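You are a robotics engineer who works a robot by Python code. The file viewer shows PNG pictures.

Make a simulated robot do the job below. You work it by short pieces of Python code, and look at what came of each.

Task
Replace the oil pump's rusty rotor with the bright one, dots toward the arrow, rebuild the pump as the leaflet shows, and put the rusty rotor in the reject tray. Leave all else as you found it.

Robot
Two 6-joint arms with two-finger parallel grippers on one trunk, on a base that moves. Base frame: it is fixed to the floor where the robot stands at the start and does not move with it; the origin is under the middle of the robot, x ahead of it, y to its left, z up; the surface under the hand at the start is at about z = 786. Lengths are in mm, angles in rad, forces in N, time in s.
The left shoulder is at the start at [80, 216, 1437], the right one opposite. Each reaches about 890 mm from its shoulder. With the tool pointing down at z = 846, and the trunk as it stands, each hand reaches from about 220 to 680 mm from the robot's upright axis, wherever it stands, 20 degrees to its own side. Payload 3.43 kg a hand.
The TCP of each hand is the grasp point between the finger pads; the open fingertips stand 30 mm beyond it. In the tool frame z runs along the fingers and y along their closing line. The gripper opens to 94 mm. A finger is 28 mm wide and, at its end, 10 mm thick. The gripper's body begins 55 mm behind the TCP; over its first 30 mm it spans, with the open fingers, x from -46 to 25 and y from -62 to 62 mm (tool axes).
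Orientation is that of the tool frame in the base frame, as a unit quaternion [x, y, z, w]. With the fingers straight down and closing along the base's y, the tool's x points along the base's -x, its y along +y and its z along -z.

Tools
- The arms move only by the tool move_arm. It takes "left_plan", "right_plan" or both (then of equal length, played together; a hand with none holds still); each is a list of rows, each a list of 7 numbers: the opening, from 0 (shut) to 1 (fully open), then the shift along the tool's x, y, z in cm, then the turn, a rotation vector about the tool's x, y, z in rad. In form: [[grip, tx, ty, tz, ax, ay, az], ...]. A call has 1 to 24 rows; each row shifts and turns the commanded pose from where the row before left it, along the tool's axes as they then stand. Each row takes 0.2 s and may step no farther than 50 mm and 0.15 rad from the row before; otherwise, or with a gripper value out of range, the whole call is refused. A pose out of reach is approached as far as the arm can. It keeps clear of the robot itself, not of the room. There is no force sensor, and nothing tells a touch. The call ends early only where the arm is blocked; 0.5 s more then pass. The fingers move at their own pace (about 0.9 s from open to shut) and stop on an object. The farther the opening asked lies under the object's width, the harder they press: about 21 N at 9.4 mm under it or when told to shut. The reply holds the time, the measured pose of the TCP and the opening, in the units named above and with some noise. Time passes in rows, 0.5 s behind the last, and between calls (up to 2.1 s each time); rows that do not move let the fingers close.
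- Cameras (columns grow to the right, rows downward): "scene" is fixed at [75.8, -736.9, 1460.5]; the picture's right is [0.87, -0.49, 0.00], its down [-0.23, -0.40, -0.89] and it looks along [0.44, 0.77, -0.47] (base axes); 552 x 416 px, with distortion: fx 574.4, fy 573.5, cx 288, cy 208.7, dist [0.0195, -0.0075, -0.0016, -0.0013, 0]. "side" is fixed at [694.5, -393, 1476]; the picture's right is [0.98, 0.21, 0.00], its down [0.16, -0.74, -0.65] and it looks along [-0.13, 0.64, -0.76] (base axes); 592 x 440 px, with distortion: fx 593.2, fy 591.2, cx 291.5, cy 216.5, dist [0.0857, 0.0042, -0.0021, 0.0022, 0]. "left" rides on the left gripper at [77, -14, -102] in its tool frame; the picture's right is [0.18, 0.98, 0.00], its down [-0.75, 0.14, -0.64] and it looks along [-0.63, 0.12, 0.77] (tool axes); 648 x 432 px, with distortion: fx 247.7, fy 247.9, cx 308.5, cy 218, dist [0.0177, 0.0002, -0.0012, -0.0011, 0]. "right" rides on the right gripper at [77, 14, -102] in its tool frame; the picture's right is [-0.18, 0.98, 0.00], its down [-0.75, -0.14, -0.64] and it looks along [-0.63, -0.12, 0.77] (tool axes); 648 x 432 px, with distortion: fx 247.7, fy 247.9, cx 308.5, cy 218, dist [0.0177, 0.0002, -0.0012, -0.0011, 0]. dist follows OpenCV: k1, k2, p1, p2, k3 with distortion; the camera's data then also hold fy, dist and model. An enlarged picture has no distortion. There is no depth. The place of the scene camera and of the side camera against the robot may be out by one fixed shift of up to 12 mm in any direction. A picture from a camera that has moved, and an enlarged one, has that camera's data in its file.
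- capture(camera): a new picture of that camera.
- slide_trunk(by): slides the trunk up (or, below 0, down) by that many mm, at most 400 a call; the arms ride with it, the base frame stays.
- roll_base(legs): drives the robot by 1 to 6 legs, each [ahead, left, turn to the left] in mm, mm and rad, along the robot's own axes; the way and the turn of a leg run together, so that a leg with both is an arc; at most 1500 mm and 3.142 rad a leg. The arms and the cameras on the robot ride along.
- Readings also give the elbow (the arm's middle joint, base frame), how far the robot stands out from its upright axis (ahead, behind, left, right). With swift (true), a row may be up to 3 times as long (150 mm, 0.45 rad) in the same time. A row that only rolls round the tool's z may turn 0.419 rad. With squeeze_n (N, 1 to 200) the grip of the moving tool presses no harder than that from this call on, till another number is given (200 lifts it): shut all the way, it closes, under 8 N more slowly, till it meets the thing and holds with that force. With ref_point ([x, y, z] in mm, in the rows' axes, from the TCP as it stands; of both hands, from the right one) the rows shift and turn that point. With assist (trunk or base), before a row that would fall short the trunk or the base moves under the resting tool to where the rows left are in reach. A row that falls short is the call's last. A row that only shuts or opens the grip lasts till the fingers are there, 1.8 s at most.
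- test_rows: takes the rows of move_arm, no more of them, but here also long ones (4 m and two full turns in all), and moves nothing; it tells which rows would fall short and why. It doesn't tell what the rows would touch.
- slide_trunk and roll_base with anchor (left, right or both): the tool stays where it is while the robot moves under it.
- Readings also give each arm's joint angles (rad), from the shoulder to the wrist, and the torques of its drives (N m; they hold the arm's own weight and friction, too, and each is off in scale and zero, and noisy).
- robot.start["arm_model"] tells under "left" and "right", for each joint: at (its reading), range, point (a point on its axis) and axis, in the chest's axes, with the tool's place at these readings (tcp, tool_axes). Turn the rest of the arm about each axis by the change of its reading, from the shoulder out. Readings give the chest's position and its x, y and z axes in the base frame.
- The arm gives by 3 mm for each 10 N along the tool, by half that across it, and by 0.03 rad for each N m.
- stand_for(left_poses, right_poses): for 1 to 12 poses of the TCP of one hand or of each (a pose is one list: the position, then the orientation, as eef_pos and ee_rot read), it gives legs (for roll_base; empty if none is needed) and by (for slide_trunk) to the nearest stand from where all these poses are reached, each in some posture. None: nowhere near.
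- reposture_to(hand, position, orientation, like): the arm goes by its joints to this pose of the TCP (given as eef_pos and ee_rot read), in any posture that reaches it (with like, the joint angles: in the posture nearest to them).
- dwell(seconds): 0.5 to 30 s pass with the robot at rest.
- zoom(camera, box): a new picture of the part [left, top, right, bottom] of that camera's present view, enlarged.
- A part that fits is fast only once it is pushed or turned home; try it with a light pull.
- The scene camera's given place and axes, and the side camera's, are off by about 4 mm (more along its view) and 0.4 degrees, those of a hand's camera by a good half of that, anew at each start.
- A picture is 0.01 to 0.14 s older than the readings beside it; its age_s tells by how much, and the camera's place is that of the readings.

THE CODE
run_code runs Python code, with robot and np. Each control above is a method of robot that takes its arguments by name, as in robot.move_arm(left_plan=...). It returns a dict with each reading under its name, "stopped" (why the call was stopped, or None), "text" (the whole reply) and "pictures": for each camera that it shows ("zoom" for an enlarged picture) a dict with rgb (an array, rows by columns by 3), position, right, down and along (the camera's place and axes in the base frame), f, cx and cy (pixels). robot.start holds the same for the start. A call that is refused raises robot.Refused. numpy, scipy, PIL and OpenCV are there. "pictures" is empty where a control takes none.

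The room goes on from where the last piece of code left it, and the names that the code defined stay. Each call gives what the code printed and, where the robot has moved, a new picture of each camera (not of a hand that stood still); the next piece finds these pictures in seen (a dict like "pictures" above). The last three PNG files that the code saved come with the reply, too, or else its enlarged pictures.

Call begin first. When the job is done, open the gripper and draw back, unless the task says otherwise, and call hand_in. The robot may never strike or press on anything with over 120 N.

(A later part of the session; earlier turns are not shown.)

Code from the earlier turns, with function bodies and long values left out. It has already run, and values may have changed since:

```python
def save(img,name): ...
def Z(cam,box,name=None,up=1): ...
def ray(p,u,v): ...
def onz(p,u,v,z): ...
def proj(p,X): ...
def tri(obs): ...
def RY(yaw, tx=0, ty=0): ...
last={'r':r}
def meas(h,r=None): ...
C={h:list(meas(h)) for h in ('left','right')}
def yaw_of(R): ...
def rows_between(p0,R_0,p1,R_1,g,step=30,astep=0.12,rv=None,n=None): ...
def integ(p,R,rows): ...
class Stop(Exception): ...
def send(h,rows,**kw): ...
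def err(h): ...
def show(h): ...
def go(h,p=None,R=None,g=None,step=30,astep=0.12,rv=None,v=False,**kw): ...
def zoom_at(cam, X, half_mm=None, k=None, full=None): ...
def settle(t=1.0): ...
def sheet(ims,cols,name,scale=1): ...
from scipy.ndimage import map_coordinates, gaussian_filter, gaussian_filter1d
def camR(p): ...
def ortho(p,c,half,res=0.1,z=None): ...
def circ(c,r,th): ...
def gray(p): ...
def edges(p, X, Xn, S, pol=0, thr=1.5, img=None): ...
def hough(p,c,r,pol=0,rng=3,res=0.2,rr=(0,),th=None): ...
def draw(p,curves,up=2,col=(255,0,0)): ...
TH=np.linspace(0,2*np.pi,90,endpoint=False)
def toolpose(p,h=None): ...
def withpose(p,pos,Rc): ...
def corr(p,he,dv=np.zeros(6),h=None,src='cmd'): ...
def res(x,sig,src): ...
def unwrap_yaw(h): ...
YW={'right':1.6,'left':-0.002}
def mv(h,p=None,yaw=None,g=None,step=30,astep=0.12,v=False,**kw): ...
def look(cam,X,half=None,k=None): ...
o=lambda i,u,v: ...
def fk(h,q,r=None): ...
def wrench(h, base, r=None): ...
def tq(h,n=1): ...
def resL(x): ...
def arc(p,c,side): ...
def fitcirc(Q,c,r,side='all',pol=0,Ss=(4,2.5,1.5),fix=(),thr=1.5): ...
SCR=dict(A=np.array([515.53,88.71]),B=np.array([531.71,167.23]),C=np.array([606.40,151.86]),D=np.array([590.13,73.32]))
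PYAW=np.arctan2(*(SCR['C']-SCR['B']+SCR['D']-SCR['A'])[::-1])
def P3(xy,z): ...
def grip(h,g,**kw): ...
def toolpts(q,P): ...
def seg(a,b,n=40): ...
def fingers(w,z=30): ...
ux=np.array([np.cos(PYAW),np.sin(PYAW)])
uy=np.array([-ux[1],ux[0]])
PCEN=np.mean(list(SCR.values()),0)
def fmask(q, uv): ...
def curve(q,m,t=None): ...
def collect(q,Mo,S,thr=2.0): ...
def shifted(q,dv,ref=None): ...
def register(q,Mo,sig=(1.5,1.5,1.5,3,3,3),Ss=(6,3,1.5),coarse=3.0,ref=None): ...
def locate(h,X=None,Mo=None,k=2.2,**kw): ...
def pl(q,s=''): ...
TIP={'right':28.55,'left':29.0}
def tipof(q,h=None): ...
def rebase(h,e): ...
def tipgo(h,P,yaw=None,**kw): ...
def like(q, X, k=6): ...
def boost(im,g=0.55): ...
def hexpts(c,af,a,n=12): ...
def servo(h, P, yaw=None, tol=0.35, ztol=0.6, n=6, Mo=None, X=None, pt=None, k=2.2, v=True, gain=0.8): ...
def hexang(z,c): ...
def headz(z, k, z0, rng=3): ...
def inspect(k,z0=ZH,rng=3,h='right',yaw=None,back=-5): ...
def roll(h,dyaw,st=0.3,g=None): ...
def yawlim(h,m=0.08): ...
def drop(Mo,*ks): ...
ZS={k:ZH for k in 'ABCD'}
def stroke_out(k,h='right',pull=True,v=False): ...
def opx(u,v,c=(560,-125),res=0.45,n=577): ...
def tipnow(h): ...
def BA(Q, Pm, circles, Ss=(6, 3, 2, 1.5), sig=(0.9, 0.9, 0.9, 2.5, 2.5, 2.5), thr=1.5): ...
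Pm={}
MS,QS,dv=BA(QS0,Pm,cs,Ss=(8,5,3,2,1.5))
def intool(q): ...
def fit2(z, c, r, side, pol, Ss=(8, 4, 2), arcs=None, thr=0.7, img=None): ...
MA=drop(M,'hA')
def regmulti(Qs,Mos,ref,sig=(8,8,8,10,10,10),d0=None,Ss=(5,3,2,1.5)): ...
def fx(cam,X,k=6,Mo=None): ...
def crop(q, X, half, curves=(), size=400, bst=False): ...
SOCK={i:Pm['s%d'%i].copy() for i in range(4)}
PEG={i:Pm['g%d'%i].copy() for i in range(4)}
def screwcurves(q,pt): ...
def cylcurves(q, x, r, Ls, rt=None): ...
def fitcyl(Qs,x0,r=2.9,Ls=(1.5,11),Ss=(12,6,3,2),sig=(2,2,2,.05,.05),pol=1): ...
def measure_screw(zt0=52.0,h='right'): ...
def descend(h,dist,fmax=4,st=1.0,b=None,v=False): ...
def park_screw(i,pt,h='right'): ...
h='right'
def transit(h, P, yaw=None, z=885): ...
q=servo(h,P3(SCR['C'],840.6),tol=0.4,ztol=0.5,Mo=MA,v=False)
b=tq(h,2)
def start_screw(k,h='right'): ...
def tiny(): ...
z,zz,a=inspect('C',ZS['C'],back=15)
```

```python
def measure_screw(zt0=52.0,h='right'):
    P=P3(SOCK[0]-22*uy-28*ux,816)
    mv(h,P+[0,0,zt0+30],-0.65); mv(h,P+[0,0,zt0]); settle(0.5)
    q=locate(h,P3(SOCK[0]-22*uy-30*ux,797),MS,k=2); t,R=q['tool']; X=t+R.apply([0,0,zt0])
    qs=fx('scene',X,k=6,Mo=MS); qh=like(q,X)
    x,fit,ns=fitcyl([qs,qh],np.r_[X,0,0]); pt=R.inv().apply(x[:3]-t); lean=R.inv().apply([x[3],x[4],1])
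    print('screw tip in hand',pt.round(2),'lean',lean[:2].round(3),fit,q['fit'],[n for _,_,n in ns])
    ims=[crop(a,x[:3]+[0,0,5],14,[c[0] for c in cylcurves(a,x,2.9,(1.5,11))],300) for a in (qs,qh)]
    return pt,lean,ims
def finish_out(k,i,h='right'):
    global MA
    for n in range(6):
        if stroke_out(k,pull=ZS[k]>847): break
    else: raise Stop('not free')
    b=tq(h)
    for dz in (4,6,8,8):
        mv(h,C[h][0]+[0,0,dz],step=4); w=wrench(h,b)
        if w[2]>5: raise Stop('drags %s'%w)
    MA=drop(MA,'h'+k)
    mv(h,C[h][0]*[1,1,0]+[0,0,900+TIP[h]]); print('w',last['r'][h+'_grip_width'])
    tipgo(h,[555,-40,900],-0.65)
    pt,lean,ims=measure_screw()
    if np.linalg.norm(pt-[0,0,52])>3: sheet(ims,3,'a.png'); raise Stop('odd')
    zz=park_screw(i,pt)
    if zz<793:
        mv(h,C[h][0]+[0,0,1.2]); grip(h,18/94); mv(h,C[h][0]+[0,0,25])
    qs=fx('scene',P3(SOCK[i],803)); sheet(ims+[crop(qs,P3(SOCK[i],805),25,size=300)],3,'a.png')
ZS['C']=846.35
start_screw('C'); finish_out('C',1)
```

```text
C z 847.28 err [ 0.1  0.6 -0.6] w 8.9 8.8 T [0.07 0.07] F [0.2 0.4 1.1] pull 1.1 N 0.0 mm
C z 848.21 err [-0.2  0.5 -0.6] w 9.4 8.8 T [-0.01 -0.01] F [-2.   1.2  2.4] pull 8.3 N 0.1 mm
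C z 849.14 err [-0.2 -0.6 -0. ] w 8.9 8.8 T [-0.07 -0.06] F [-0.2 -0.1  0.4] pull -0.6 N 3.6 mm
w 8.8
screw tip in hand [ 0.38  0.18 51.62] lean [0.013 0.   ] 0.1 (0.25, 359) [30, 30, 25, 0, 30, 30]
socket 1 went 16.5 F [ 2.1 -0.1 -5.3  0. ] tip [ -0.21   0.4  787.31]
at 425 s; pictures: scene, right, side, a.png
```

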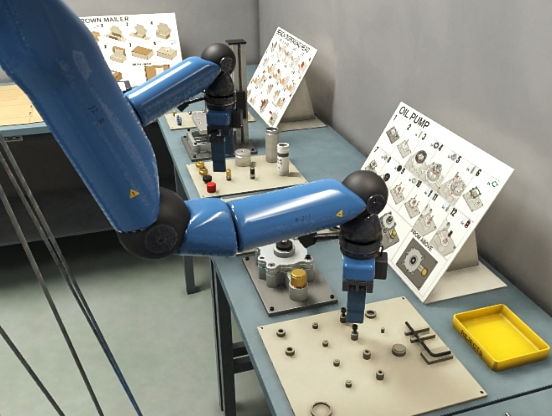

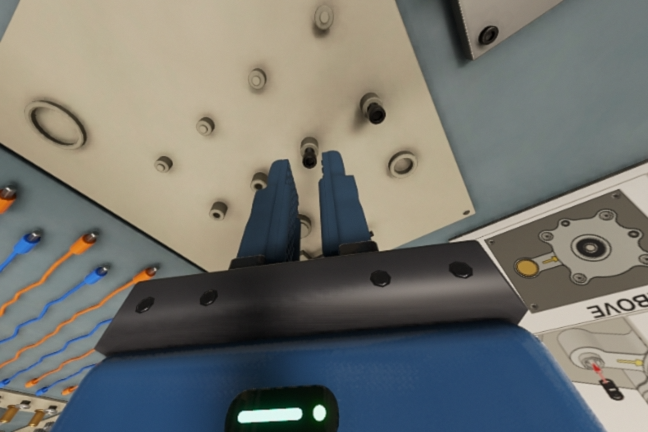

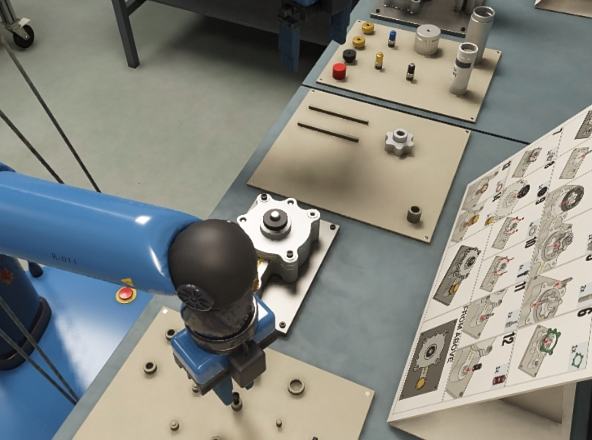

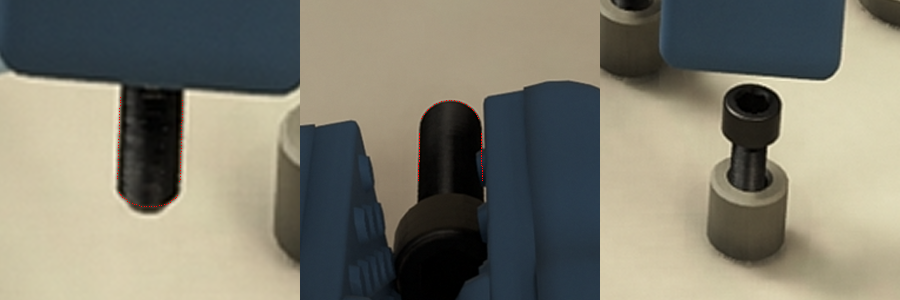

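```python
MS=drop(MS,'s0','s1')
def loosen(k):
    for n in range(4):
        z0=ZS[k]; start_screw(k); stroke_out(k,pull=False)
        tipgo(h,P3(SCR[k],ZS[k]+8)); z,zz,a=inspect(k,ZS[k],rng=2,back=15); ZS[k]=zz-0.1
        if zz>845.9: return
    raise Stop('tight')
loosen('B'); start_screw('B'); finish_out('B',2)
```

```text
B z 845.93 err [-0.3 -0.4 -0.5] w 8.6 8.7 T [0.02 0.  ] F [-0.6 -0.2  3.9] pull 3.9 N 0.0 mm
B head z 845.63 (4.5) hex 0.039 (0.66) (0.24, 489)
B z 846.46 err [0.  0.1 0.5] w 8.8 8.7 T [-0.02 -0.01] F [-4.9 -1.2  4.7] pull 4.7 N 0.0 mm
B head z 846.46 (5.2) hex -0.523 (0.65) (0.26, 462)
B z 847.29 err [ 0.4 -0.3  0.2] w 8.7 8.6 T [0.07 0.06] F [ 0.2 -1.1  2.8] pull 2.8 N 0.0 mm
B z 848.22 err [-0.5 -0.3  0. ] w 8.9 8.8 T [0.03 0.03] F [ 0.7  0.4 -0.8] pull 9.2 N 1.1 mm
B z 849.15 err [-0.5 -0.1 -0.5] w 8.7 8.7 T [-0.1  -0.06] F [ 0.5  0.4 -0.8] pull -0.4 N 2.4 mm
w 8.7
screw tip in hand [ 0.26  0.31 51.79] lean [ 0.017 -0.001] 0.1 (0.18, 323) [30, 30, 29, 0, 30, 29]
socket 2 went 16.5 F [ 0.6  0.7 -5.8 -0.1] tip [ -0.31  -0.28 787.18]
at 531 s; pictures: scene, right, side, a.png
```

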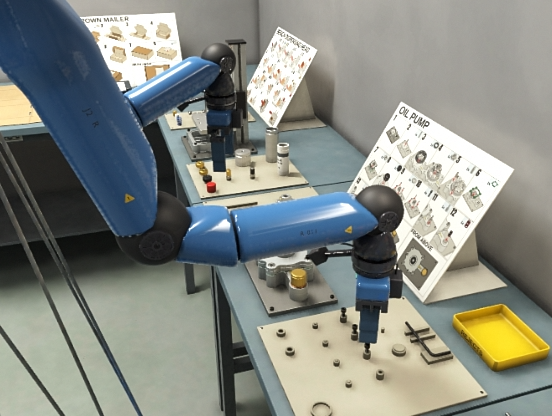

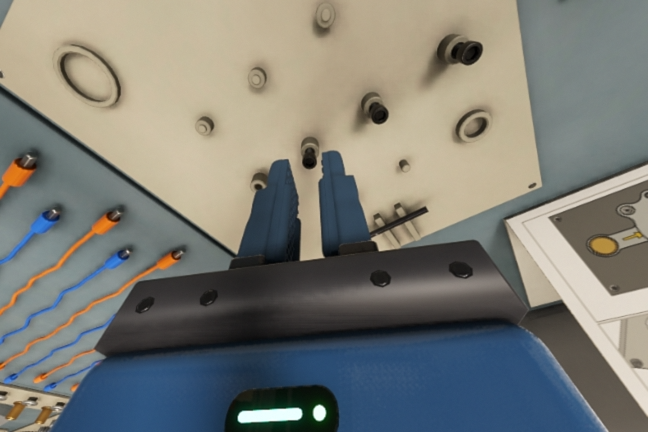

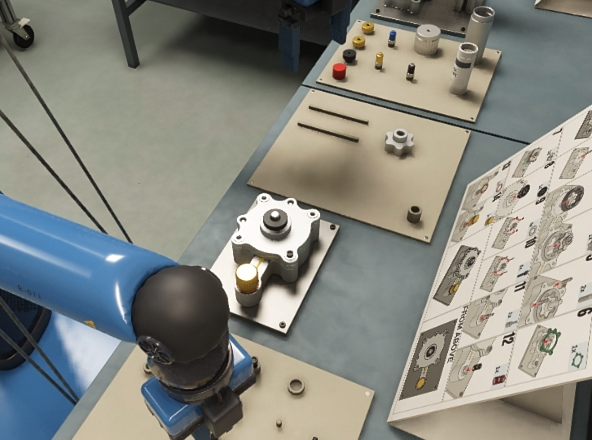

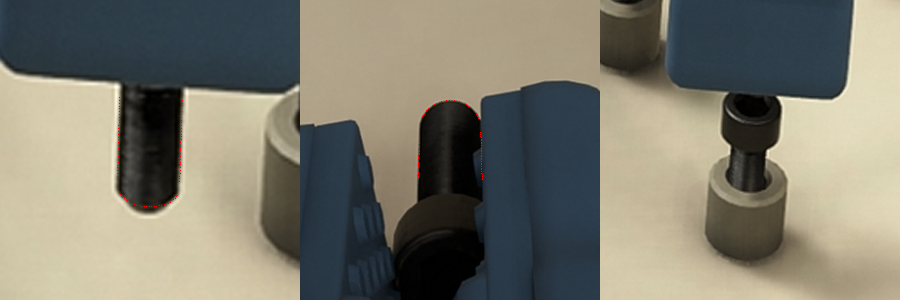

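```python
MS=drop(MS,'s2')
loosen('D'); start_screw('D'); finish_out('D',3); MS=drop(MS,'s3')
```

```text
D z 845.93 err [ 0.1 -0.   0.3] w 9.1 8.9 T [0.01 0.04] F [ 1.7 -1.8  1.5] pull 1.5 N 0.0 mm
D head z 845.93 (4.7) hex -0.150 (0.59) (0.27, 433)
D z 846.76 err [-0.3  0.3 -0.1] w 8.8 8.7 T [0.09 0.07] F [-2.6  1.1  2.6] pull 2.6 N 0.0 mm
D z 847.69 err [-0.1  0.2 -0.6] w 8.6 8.6 T [-0.01  0.01] F [ 0.3 -0.5  1.5] pull 1.5 N 0.0 mm
D z 848.62 err [ 0.2 -0.5  0.4] w 9.0 8.9 T [-0.07 -0.07] F [-0.9 -2.3  0. ] pull 6.4 N 0.0 mm
D z 849.55 err [ 0.1 -0.5  0. ] w 8.7 8.7 T [ 0.   -0.07] F [ 0.5 -0.   0.2] pull 0.3 N 4.2 mm
w 8.7
screw tip in hand [ 0.64  0.36 51.48] lean [ 0.015 -0.002] 0.15 (0.17, 301) [30, 30, 20, 0, 30, 29]
socket 3 went 16.5 F [-1.4 -1.  -7.   0. ] tip [ -0.23   0.64 787.38]
at 627 s; pictures: scene, right, side, a.png
```

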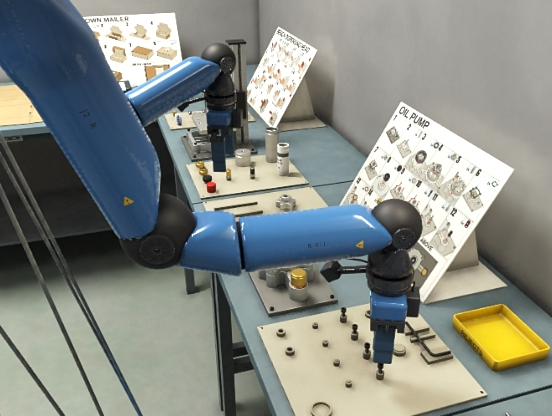

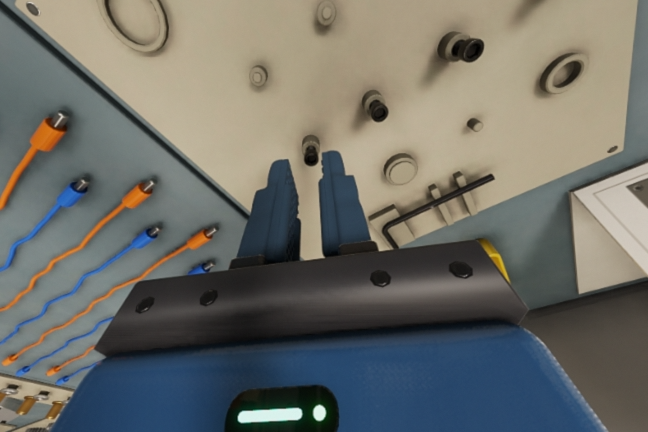

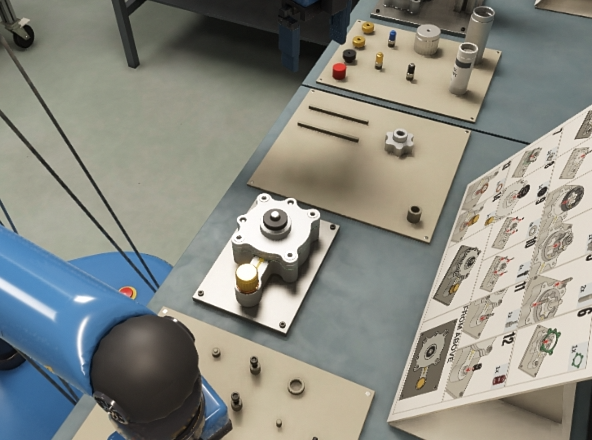

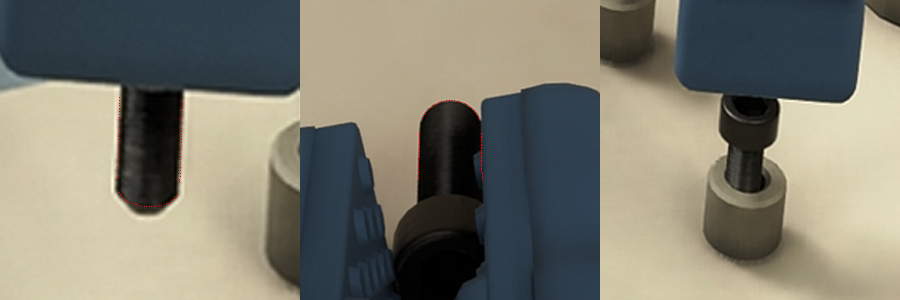

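```python
VS3=[]
transit(h,[470,-190],0.2,z=850)
for yaw,P in [(0.2,[470,-200,850]),(1.4,[455,-190,850]),(2.6,[450,-190,850]),(2.6,[480,-110,850]),(1.2,[490,-90,850]),(-0.4,[500,-120,855]),(-1.6,[470,-190,850])]:
    tipgo(h,P,yaw); settle(0.5); q=look(h,np.array(P)*[1,1,0]+[0,0,795]+RY(yaw).apply([10,0,0]),k=1.9); VS3.append(q)
transit(h,PCEN,PYAW,z=890); settle(0.5)
q=locate(h,Mo=MA); pl(q)
sheet([ortho(a,[455,-150,793],100,0.5) for a in VS3[:6]],3,'a.png')
ims=[]
for k in 'ABCD':
    z=like(q,P3(SCR[k],839)); ims.append(crop(z,P3(SCR[k],839),13,size=300))
for k in 'ABCD':
    z=fx('scene',P3(SCR[k],839),Mo=MA); ims.append(crop(z,P3(SCR[k],839),13,size=300))
sheet(ims,4,'b.png')
```

```text
true [-1.2   1.91  0.79] [-2.5  1.7 -0.9] tcp [0.6 2.  1.3] cam [-0.2  1.6  0.6] (0.22, 515)
at 652 s; pictures: scene, right, side, a.png, b.png
```

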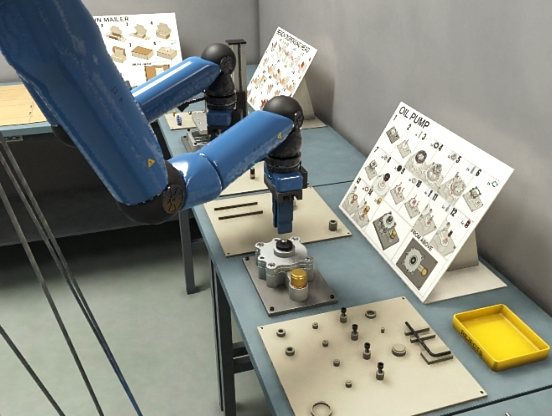

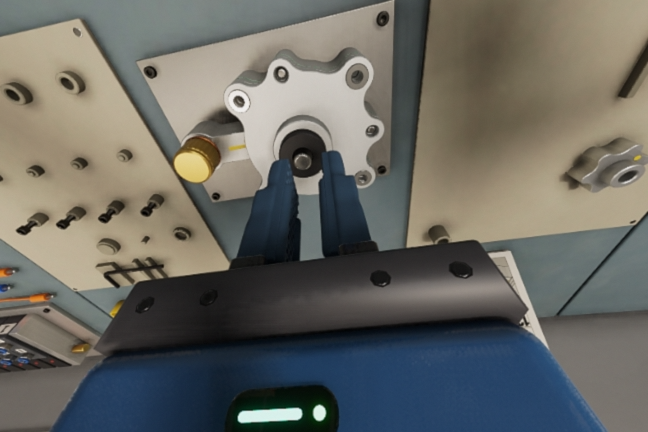

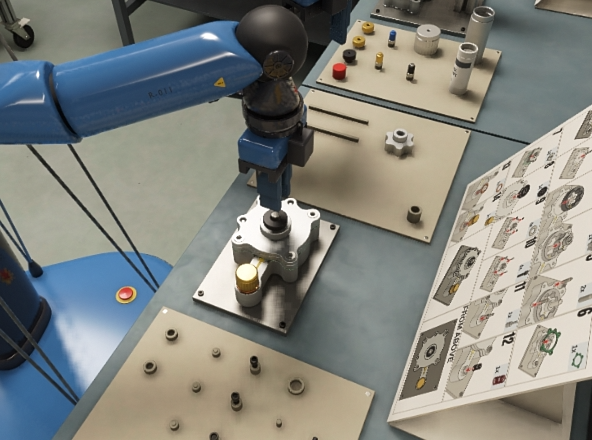

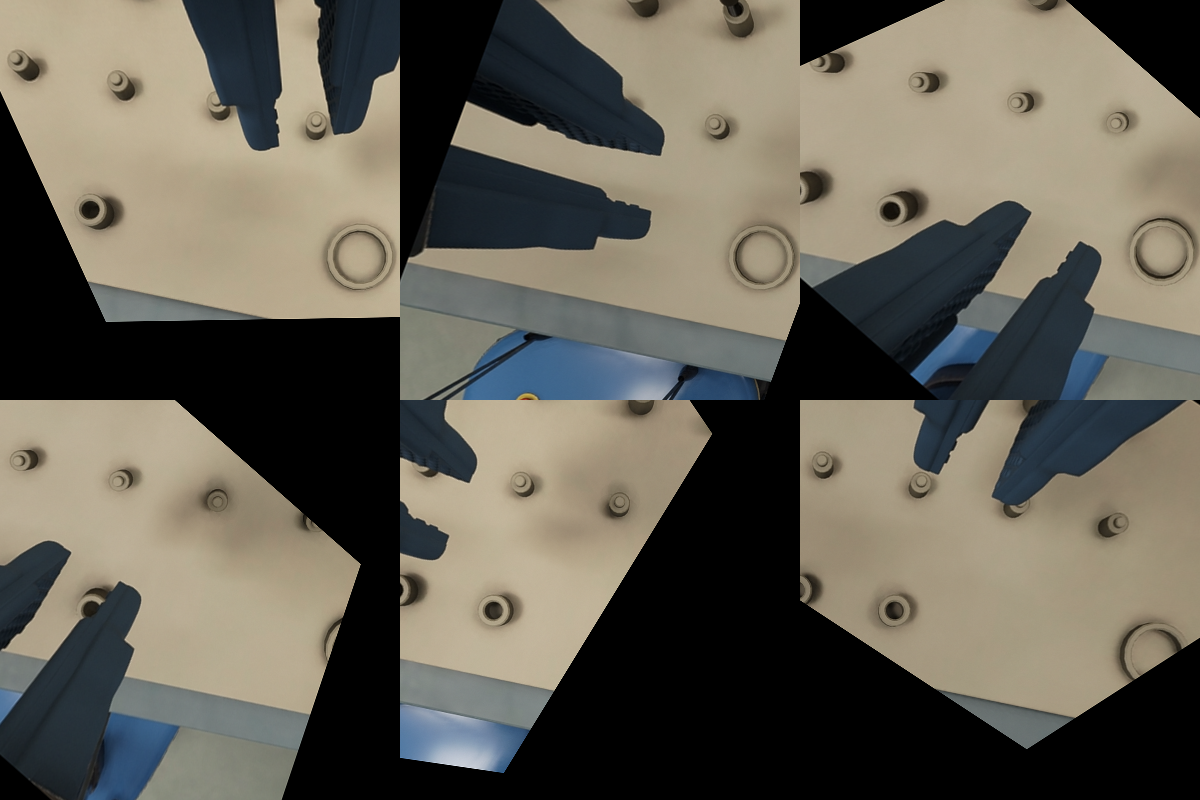

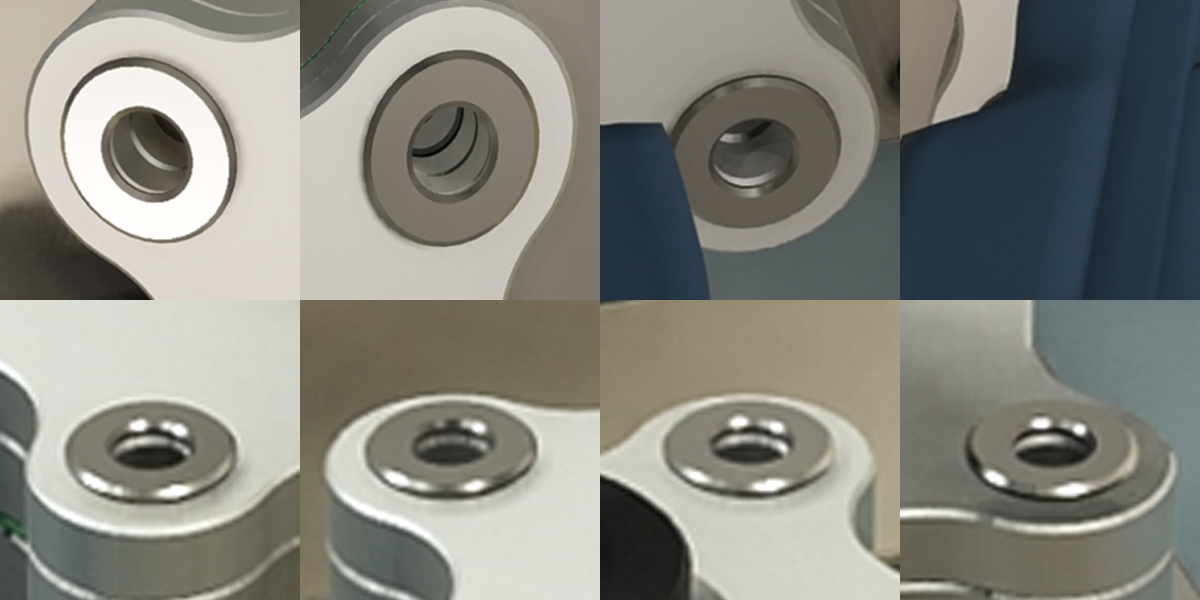

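```python
o2=lambda u,v:opx(u,v,(455,-150),0.5,400)
Pm['ring']=o2(360,256); Pm['ro']=np.array([791.,16.]); Pm['ri']=np.array([791.,13.0])
Pm['e1']=o2(93,210); Pm['e0']=o2(93,210)+50*uy; Pm['ei']=np.array([795.,4.5]); Pm['eo']=np.array([795.,8.])
Pm['pis']=opx(191,138); Pm['pi']=np.array([793.,7.]); Pm['po']=np.array([793.,10.])
QS3=[register(q,MS,sig=(1,1,1,2,2,2),Ss=(4,3,2),coarse=2.5) for q in VS3]; print([q['fit'] for q in QS3])
for a,b,side,pol in [('ring','ri','far',1),('ring','ro','near',-1),('e1','ei','all',1),('e1','eo','near',-1),('e0','ei','all',1),('e0','eo','near',-1),('pis','pi','far',1),('pis','po','near',-1)]:
    r_=fitcirc(QS+QS3,np.r_[Pm[a],Pm[b][0]],Pm[b][1],side,pol,Ss=(8,5,3,2,1.5)); print(a,b,r_)
    MS[a+b]=dict(v=r_[0],side=side,pol=pol)
for i in range(4):
    r_=fitcirc(QS+QS3,P3(PEG[i],797),2.6,'near',-1,Ss=(3,2,1.5)); print('pin',r_)
k='A'
grip(h,19.5/94); transit(h,SCR[k],PYAW,z=880); Mo=drop(MA,'w'+k)
servo(h,P3(SCR[k],848),tol=0.8,ztol=1,Mo=MA,v=False); q=servo(h,P3(SCR[k],841),tol=0.35,ztol=0.6,Mo=MA,v=False); print(q['err'])
d,w=descend(h,6,2.5,0.5,v=True); q=locate(h,Mo=MA); print(tipof(q)-P3(SCR[k],0),q['fit'])
qs=fx('scene',P3(SCR[k],839),Mo=MA); qh=like(q,P3(SCR[k],839))
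sheet([crop(qs,P3(SCR[k],839),20),crop(qh,P3(SCR[k],839),20)],2,'a.png')
```

```text
[(0.18, 203), (0.08, 134), (0.17, 178), (0.27, 187), (0.15, 199), (0.12, 189), (0.15, 134)]
ring ri (array([ 426.616, -230.002,  790.239,   13.304]), 0.11, 184)
ring ro (array([ 426.628, -229.885,  790.002,   16.044]), 0.31, 244)
e1 ei (array([448.96 , -96.6  , 794.945,   4.386]), 0.19, 748)
e1 eo (array([448.966, -96.62 , 794.964,   7.883]), 0.28, 450)
e0 ei (array([459.021, -47.515, 795.05 ,   4.363]), 0.19, 403)
e0 eo (array([459.074, -47.53 , 794.131,   7.253]), 0.36, 270)
pis pi (array([630.795, -82.857, 792.294,   6.969]), 0.13, 443)
pis po (array([630.833, -82.846, 792.247,  10.288]), 0.21, 455)
pin (array([522.776, -60.513, 795.888,   2.138]), 0.25, 466)
pin (array([ 512.685, -109.607,  795.695,    2.124]), 0.26, 652)
pin (array([ 502.562, -158.758,  795.59 ,    2.069]), 0.21, 616)
pin (array([ 492.542, -207.792,  795.814,    2.131]), 0.18, 412)
[ 0.013  0.173 -0.26 ]
    0.5 [-0.09 -0.08  0.29 -0.01] [516.6  88.2 869.7]
    1.0 [ 0.33  0.03 -0.42  0.03] [515.9  88.3 869.7]
    1.5 [ 0.44  0.17 -0.83 -0.01] [516.   88.3 869.3]
    2.0 [ 0.41  0.1  -0.79 -0.01] [516.   89.4 867.8]
    2.5 [-0.17  0.22 -0.91 -0.07] [517.2  88.2 867.5]
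    3.0 [-0.15 -0.03  0.37 -0.03] [517.2  88.3 867.5]
    3.5 [ 0.48  0.19 -1.84 -0.01] [517.2  88.4 867. ]
    4.0 [ 0.66  0.09 -1.92 -0.01] [517.2  88.4 867. ]
    4.5 [ 0.4  -0.01 -1.8  -0.02] [517.2  88.4 867. ]
    5.0 [-0.45 -1.28 -2.68  0.04] [516.3  89.3 867.1]
[  0.051   0.144 837.604] (0.37, 323)
at 660 s; pictures: scene, right, side, a.png
```

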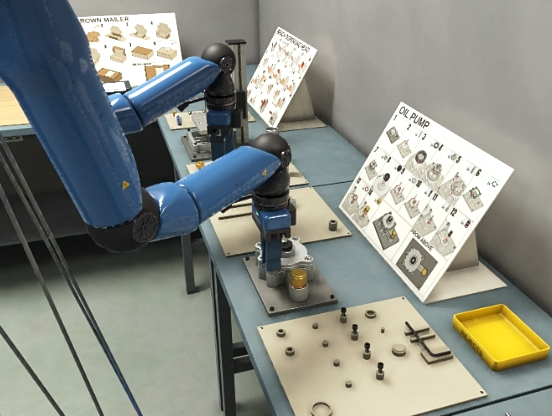

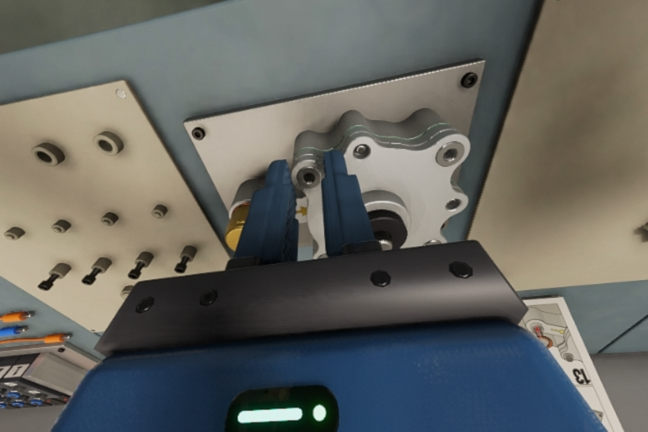

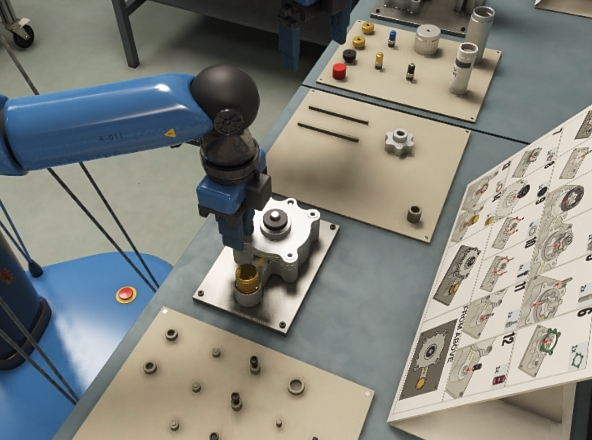

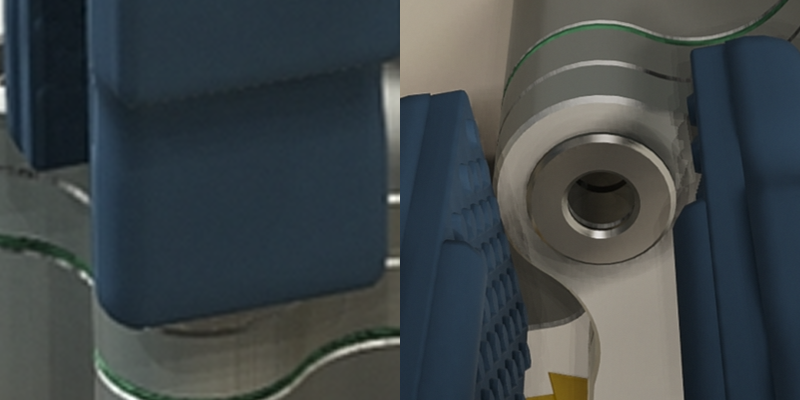

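```python
mv(h,C[h][0]+[0,0,0.5])
print(grip(h,0,squeeze_n=10)); settle(0.5); print(last['r']['right_grip_width'])
mv(h,C[h][0]+[0,0,5],step=2.5); print(last['r']['right_grip_width'])
q=locate(h,Mo=drop(MA,'wA')); print(tipof(q))
qs=fx('scene',P3(SCR[k],839),Mo=MA); qh=like(q,P3(SCR[k],839))
sheet([crop(qs,P3(SCR[k],839),20),crop(qh,P3(SCR[k],841),20)],2,'a.png')
```

```text
13.9
13.9
13.9
[515.918  88.984 841.282]
at 663 s; pictures: scene, right, side, a.png
```

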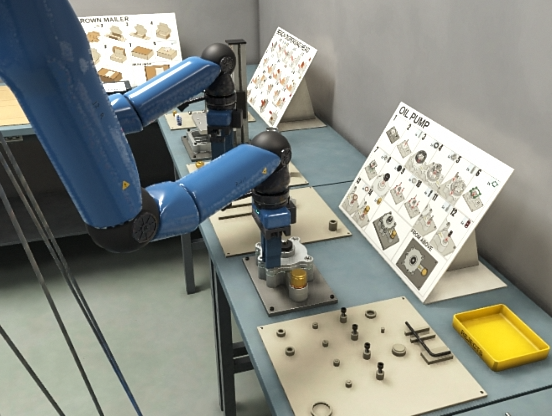

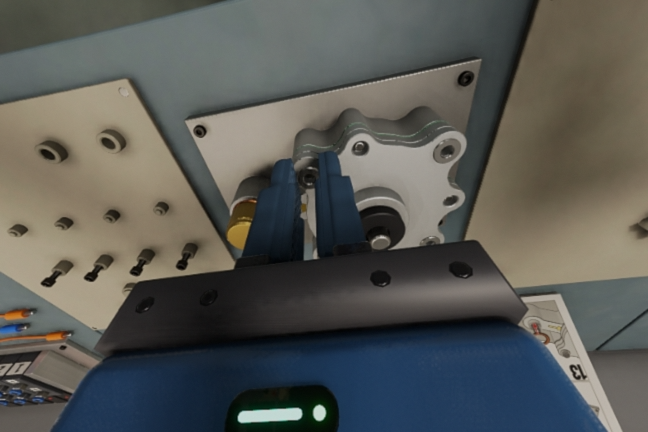

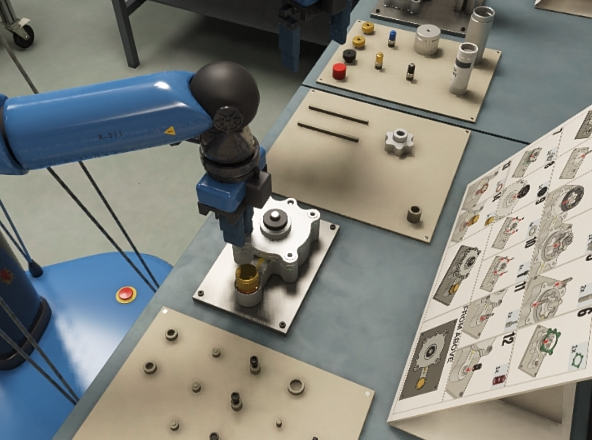

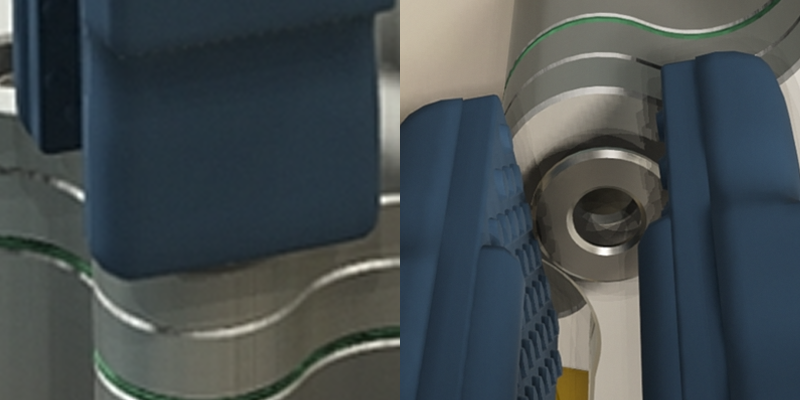

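```python
MA=drop(MA,'wA')
def washer_in_hand(h='right'):
    zt=intool(look(h,tipnow(h),k=6)); zc=TIP[h]-1.3
    b=hough(zt,[0,0,zc],7.5,0,rng=2.5,res=0.1,th=np.r_[np.linspace(-0.9,0.5,25),np.linspace(2.6,4.2,25)])
    c,fit,n=fit2(zt,b[1],7.5,None,0,Ss=(3,2),arcs=np.linspace(-1.2,5,90),thr=1.5)
    im=crop(zt,c,13,[circ(c,7.5,TH),circ(c,3.6,TH)],300,True)
    print('washer in hand',c.round(2),fit,n,'w',last['r'][h+'_grip_width']); return c,im
def MSx(i): return drop(MS,'g%d'%i)
mv(h,C[h][0]+[0,0,25],step=10)
tipgo(h,[500,-10,868],step=20); tipgo(h,P3(PEG[0]-25*uy,815),PYAW,step=20)
c,im=washer_in_hand()
pt=np.r_[c[:2],TIP[h]]
q=servo(h,P3(PEG[0],799.5),pt=pt,Mo=MS,X=P3(PEG[0]-15*ux-20*uy,797),tol=0.3,ztol=0.7,k=1.9,n=8)
qh=like(q,P3(PEG[0],797)); qs=fx('scene',P3(PEG[0],797),Mo=MS)
sheet([im,crop(qh,P3(PEG[0],797),13,[circ(P3(PEG[0],793.76),4.87,TH)],300,True),crop(qs,P3(PEG[0],797),18,size=300)],3,'a.png')
```

```text
washer in hand [-0.76  0.09 27.25] 0.35 56 w 13.9
  servo [-0.42  0.46  0.22] [-0.3  3.3  0.5] (0.23, 308)
  servo [-0.82 -0.1  -0.02] [1.3 3.1 0.2] (0.22, 303)
  servo [ 1.09  0.58 -0.14] [1.7 2.9 0.5] (0.23, 303)
  servo [ 0.77 -0.32 -0.53] [1.4 2.8 1. ] (0.25, 291)
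  servo [-1.28 -0.19 -0.22] [1.7 2.7 0.8] (0.26, 300)
  servo [0.17 0.08 0.48] [0.7 2.5 0.6] (0.23, 302)
at 670 s; pictures: scene, right, side, a.png
```

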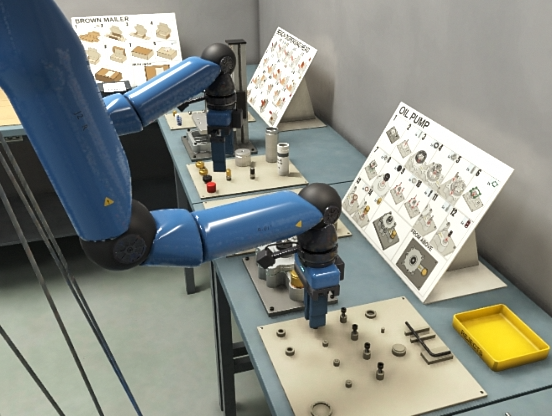

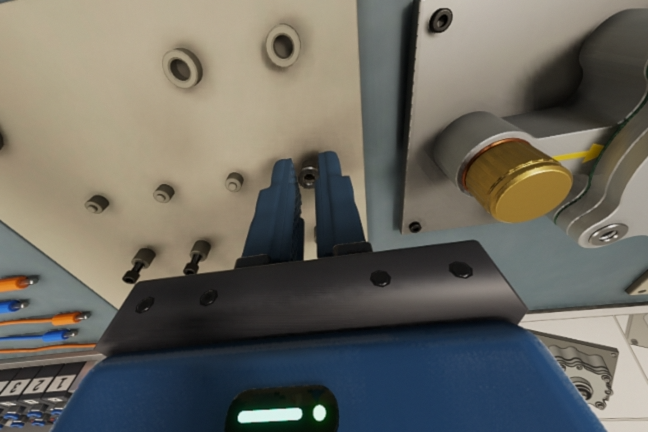

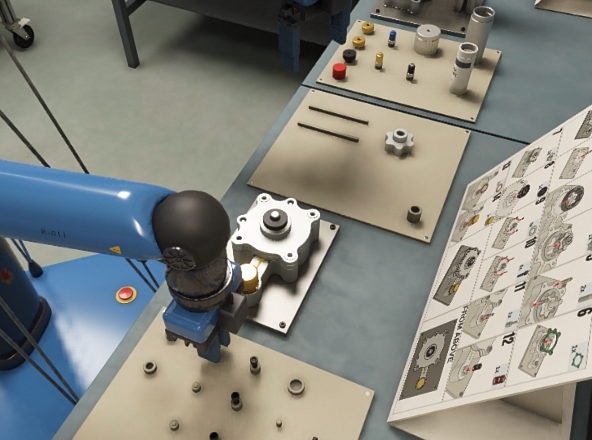

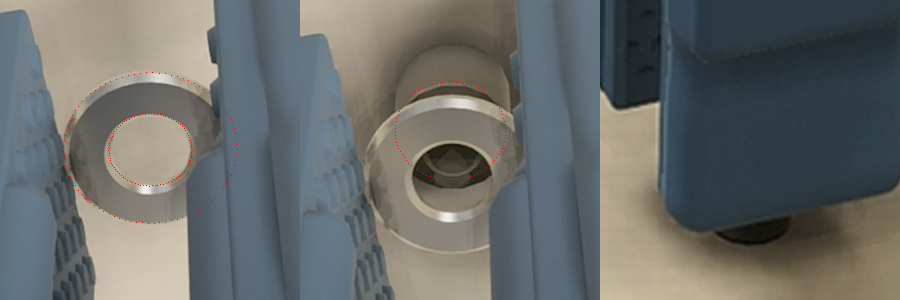

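```python
def seat_washer(i,pt,h='right'):
    X=P3(PEG[i]-15*ux+(-20 if i<2 else 20)*uy,797)
    for n in range(4):
        d,w=descend(h,9,2.2,1.0); q=locate(h,X,MS,k=1.9); e=toolpts(q,pt)-P3(PEG[i],0); print('seat',d,w.round(1),e.round(2),q['fit'])
        if e[2]<795.0: return q,True
        mv(h,C[h][0]+[0,0,4]); servo(h,P3(PEG[i],798.5),pt=pt,Mo=MS,X=X,tol=0.3,ztol=0.7,k=1.9,n=8,v=False)
    return q,False
q,ok=seat_washer(0,pt)
qh=like(q,P3(PEG[0],797)); ims=[crop(qh,P3(PEG[0],796),13,[circ(P3(PEG[0],795.8),2.13,TH)],300,True)]
if ok:
    mv(h,C[h][0]+[0,0,0.5]); grip(h,21/94); mv(h,C[h][0]+[0,0,22],step=10)
    q=locate(h,P3(PEG[0]-15*ux-20*uy,797),MS,k=1.9); qh=like(q,P3(PEG[0],797)); qs=fx('scene',P3(PEG[0],797),Mo=MS)
    ims+=[crop(qh,P3(PEG[0],796),13,[circ(P3(PEG[0],795.8),2.13,TH)],300,True),crop(qs,P3(PEG[0],797),18,size=300)]
sheet(ims,3,'a.png')
```

```text
seat 8.0 [ 1.9  0.  -4.3  0. ] [  0.67   0.19 792.94] (0.25, 276)
at 678 s; pictures: scene, right, side, a.png
```

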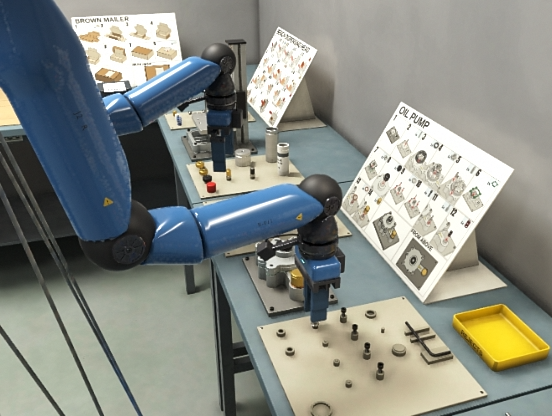

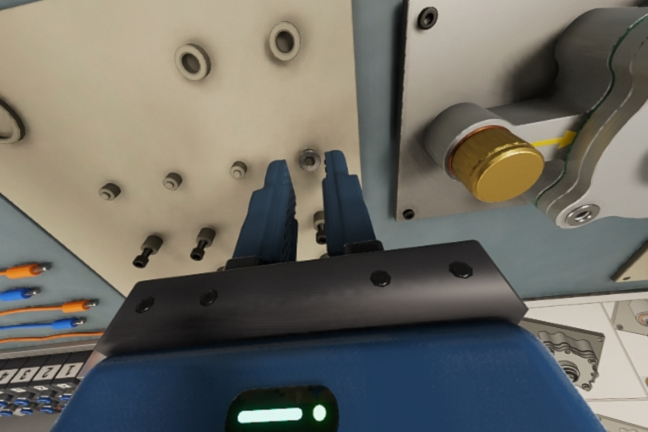

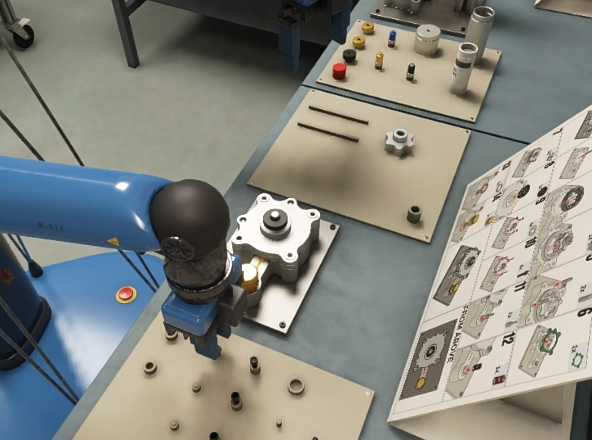

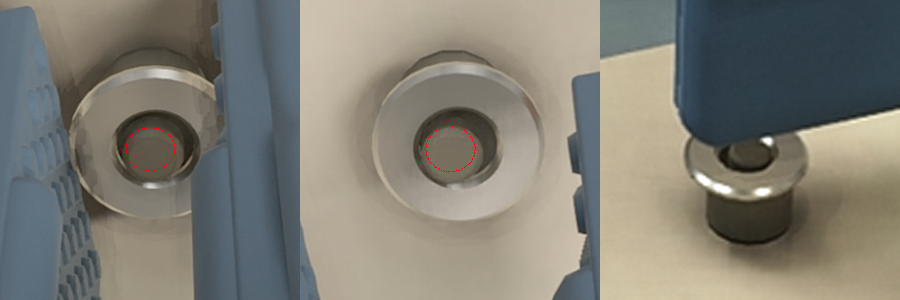

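```python
def washer_in_hand(h='right',zc=26.3):
    zt=intool(look(h,tipnow(h),k=6))
    b=hough(zt,[0,0,zc],7.5,0,rng=2.5,res=0.1,th=np.r_[np.linspace(-0.9,0.5,25),np.linspace(2.6,4.2,25)])
    c,fit,n=fit2(zt,b[1],7.5,None,0,Ss=(3,2),arcs=np.linspace(-1.2,5,90),thr=1.5)
    im=crop(zt,c,13,[circ(c,7.5,TH),circ(c,3.6,TH)],300,True)
    print('washer in hand',c.round(2),fit,n,'w',last['r'][h+'_grip_width']); return c,im
def washer_off(k,i,yaw,h='right'):
    global MA,MS
    grip(h,19.5/94); transit(h,SCR[k],yaw,z=880)
    servo(h,P3(SCR[k],848),tol=0.8,ztol=1,Mo=MA,v=False); q=servo(h,P3(SCR[k],841),tol=0.35,ztol=0.6,Mo=MA,v=False)
    d,w=descend(h,7,2.5,0.5); q=locate(h,Mo=MA); e=tipof(q)-P3(SCR[k],0); print('down',d,e.round(2),q['fit'])
    if e[2]>838.3 or np.linalg.norm(e[:2])>1.6: raise Stop('not down')
    mv(h,C[h][0]+[0,0,0.5]); w=grip(h,0,squeeze_n=10); mv(h,C[h][0]+[0,0,5],step=2.5); w=last['r'][h+'_grip_width']
    if not 12.5<w<15.5: raise Stop('grip %s'%w)
    MA=drop(MA,'w'+k)
    mv(h,C[h][0]+[0,0,38],step=10)
    tipgo(h,[520,-30,880],PYAW,step=20); tipgo(h,P3(PEG[i]-22*ux,815),step=20)
    c,im=washer_in_hand(); pt=np.r_[c[:2],TIP[h]]
    X=P3(PEG[i]-15*ux+(-20 if i<2 else 20)*uy,797)
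    q=servo(h,P3(PEG[i],798.5),pt=pt,Mo=MS,X=X,tol=0.35,ztol=0.7,k=1.9,n=8,v=False)
    q,ok=seat_washer(i,pt)
    qh=like(q,P3(PEG[i],797)); ims=[im,crop(qh,P3(PEG[i],796),13,[circ(P3(PEG[i],795.8),2.13,TH)],300,True)]
    if ok:
        mv(h,C[h][0]+[0,0,0.5]); grip(h,21/94); mv(h,C[h][0]+[0,0,26],step=10); MS=drop(MS,'g%d'%i)
        qs=fx('scene',P3(PEG[i],797),Mo=MS); ims+=[crop(qs,P3(PEG[i],797),18,size=300)]
    sheet(ims,3,'a.png')
def seat_washer(i,pt,h='right'):
    X=P3(PEG[i]-15*ux+(-20 if i<2 else 20)*uy,797)
    for n in range(4):
        d,w=descend(h,9,2.2,1.0); q=locate(h,X,MS,k=1.9); e=toolpts(q,pt)-P3(PEG[i],0); print('seat',d,w.round(1),e.round(2),q['fit'])
        if e[2]<794.3: return q,True
        mv(h,C[h][0]+[0,0,4]); servo(h,P3(PEG[i],798.5),pt=pt,Mo=MS,X=X,tol=0.3,ztol=0.7,k=1.9,n=8,v=False)
    return q,False
MS=drop(MS,'g0')
washer_off('B',1,PYAW)
```

```text
down 5.0 [ -0.73  -0.12 837.76] (0.32, 234)
washer in hand [-1.16  0.33 26.3 ] 0.62 42 w 13.3
seat 6.0 [ 0.8 -1.1 -3.7  0. ] [  0.3   -0.09 792.95] (0.1, 179)
at 706 s; pictures: scene, right, side, a.png
```

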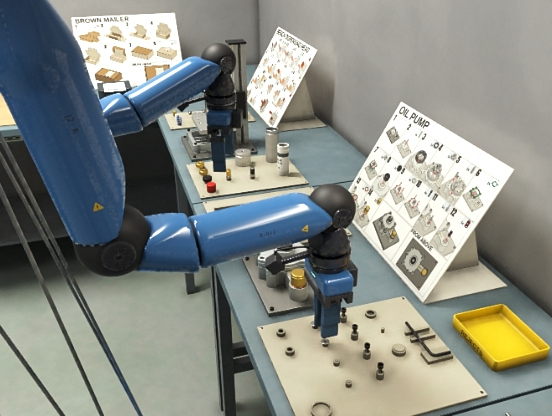

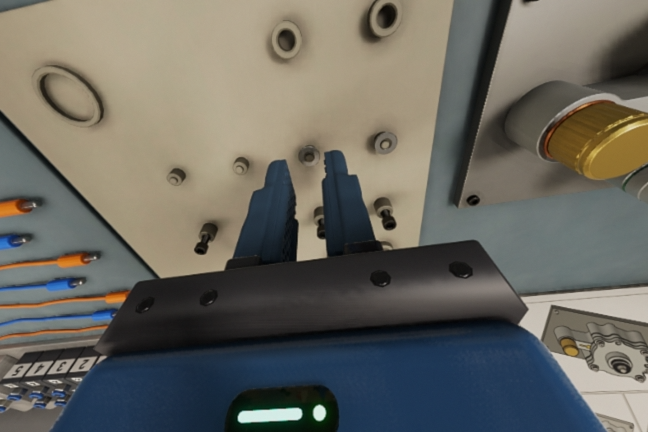

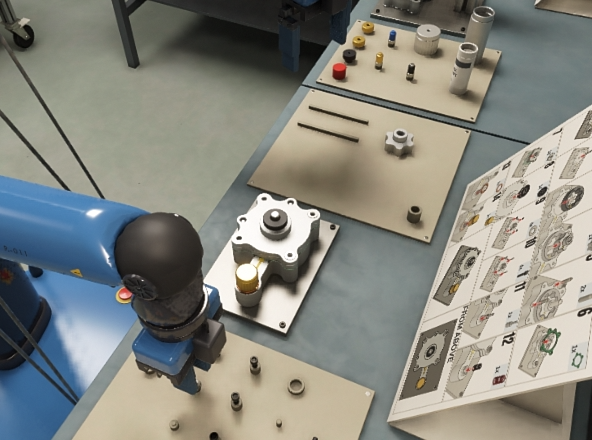

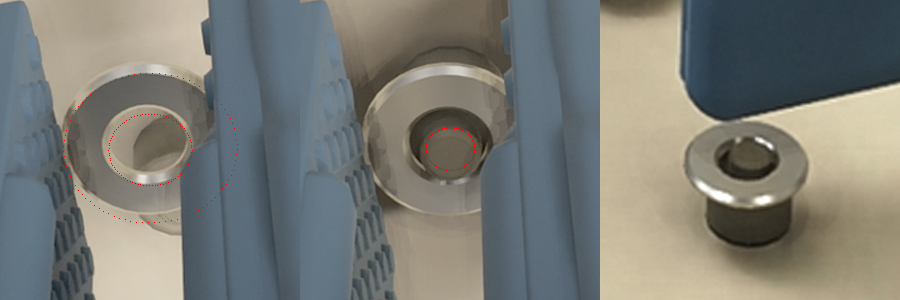

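```python
def washer_fit(q,c0,up,rng=2.5):
    # c0: centre of the top face; up=+1 if z is up (base frame), -1 in the tool frame
    g=gray(q); gy,gx=np.gradient(g); c0=np.array(c0,float); X=[];N=[]
    for r,dz,side in [(7.05,0,'all'),(3.65,0,'all'),(7.5,1.0,'near'),(7.5,0.45,'far')]:
        c=c0-[0,0,up*dz]; th=arc(q,c,side); x=circ(c,r,th); uv=proj(q,x); n=proj(q,circ(c,r+.1,th))-uv
        ok=fmask(q,uv); X.append(x[ok]); N.append((n/np.linalg.norm(n,axis=1)[:,None])[ok])
    X=np.concatenate(X);N=np.concatenate(N); ds=np.arange(-rng,rng+.01,0.07); D=np.stack(np.meshgrid(ds,ds,[0]),-1).reshape(-1,3)
    U=proj(q,(X[None]+D[:,None]).reshape(-1,3))
    a=map_coordinates(gx,[U[:,1],U[:,0]],order=1).reshape(len(D),-1)*N[:,0]+map_coordinates(gy,[U[:,1],U[:,0]],order=1).reshape(len(D),-1)*N[:,1]
    sc=np.sqrt(abs(a)).mean(1); return c0+D[sc.argmax()],sc.max()
def washer_in_hand(h='right',zc=26.3):
    zt=intool(look(h,tipnow(h),k=6)); c,s=washer_fit(zt,[0,0,zc],-1)
    im=crop(zt,c,13,[circ(c,7.05,TH),circ(c,3.65,TH)],300,True)
    print('washer in hand',c.round(2),round(s,2),'w',last['r'][h+'_grip_width']); return c,im
washer_off('C',2,PYAW)
import shutil; shutil.copy('a.png','b.png')
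washer_off('D',3,PYAW)
```

```text
down 4.5 [ -0.05  -0.33 838.16] (0.26, 339)
washer in hand [ 0.3   0.37 26.3 ] 2.4 w 14.5
seat 8.0 [ 1.8 -0.2 -6.6 -0. ] [  0.35  -0.01 792.69] (0.12, 116)
down 4.0 [ -0.56  -0.79 837.97] (0.29, 241)
washer in hand [-0.26  0.3  26.3 ] 2.33 w 14.2
seat 3.0 [ 1.1 -0.7 -2.4 -0. ] [ -0.58  -0.52 795.35] (0.27, 154)
seat 2.0 [ 1.6 -0.5 -4.2  0. ] [  0.32   0.04 796.5 ] (0.26, 150)
seat 3.0 [ 1.6 -0.4 -4.7 -0. ] [ -0.59   0.06 796.46] (0.26, 147)
seat 3.0 [ 0.4 -0.2 -2.2  0. ] [ -0.55   0.64 796.48] (0.23, 150)
at 775 s; pictures: scene, right, side, b.png, a.png
```

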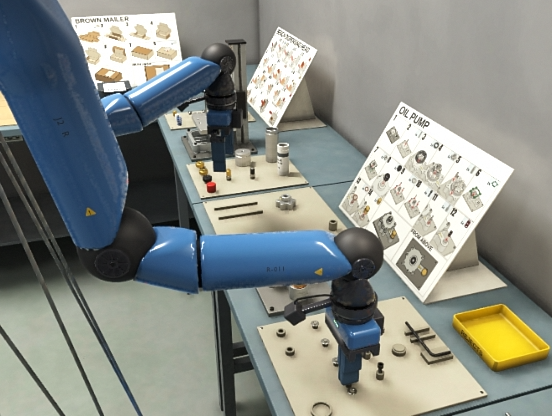

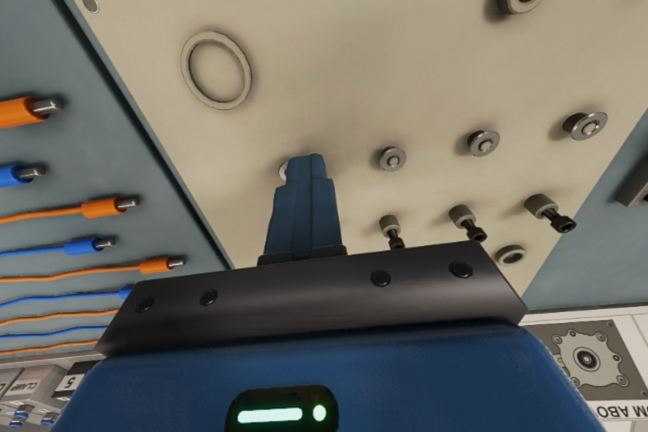

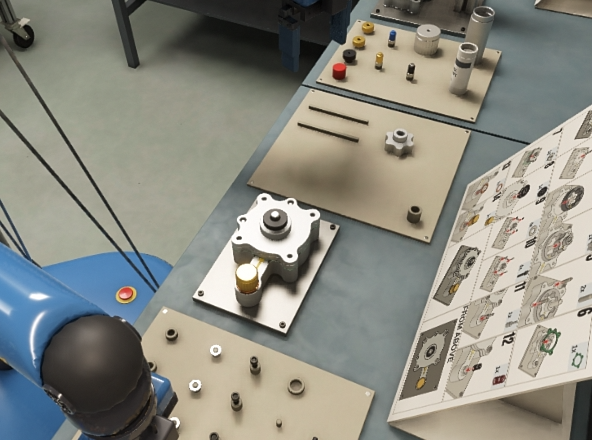

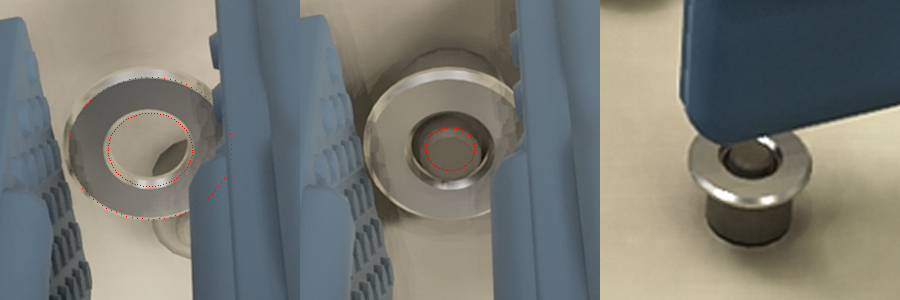

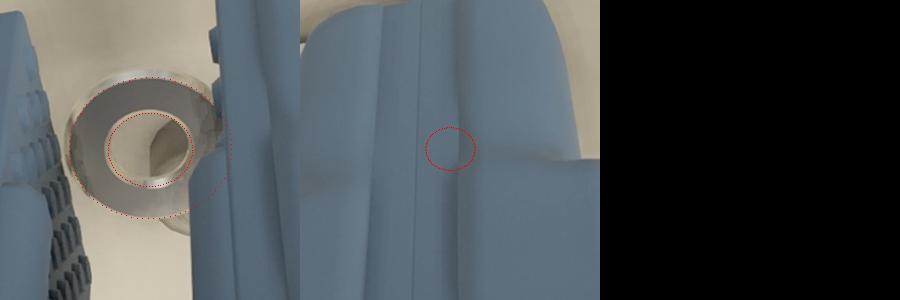

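```python
mv(h,C[h][0]+[0,0,25],step=10); grip(h,40/94); mv(h,C[h][0]+P3(10*ux,0))
q=locate(h,P3(PEG[3]-15*ux+20*uy,797),MS,k=1.7); qh=like(q,P3(PEG[3],792)); qs=fx('scene',P3(PEG[3],792),Mo=MS)
sheet([crop(qh,P3(PEG[3],790),25,size=450),crop(qs,P3(PEG[3],790),25,size=450)],2,'a.png')
```

```text
at 777 s; pictures: scene, right, side, a.png
```

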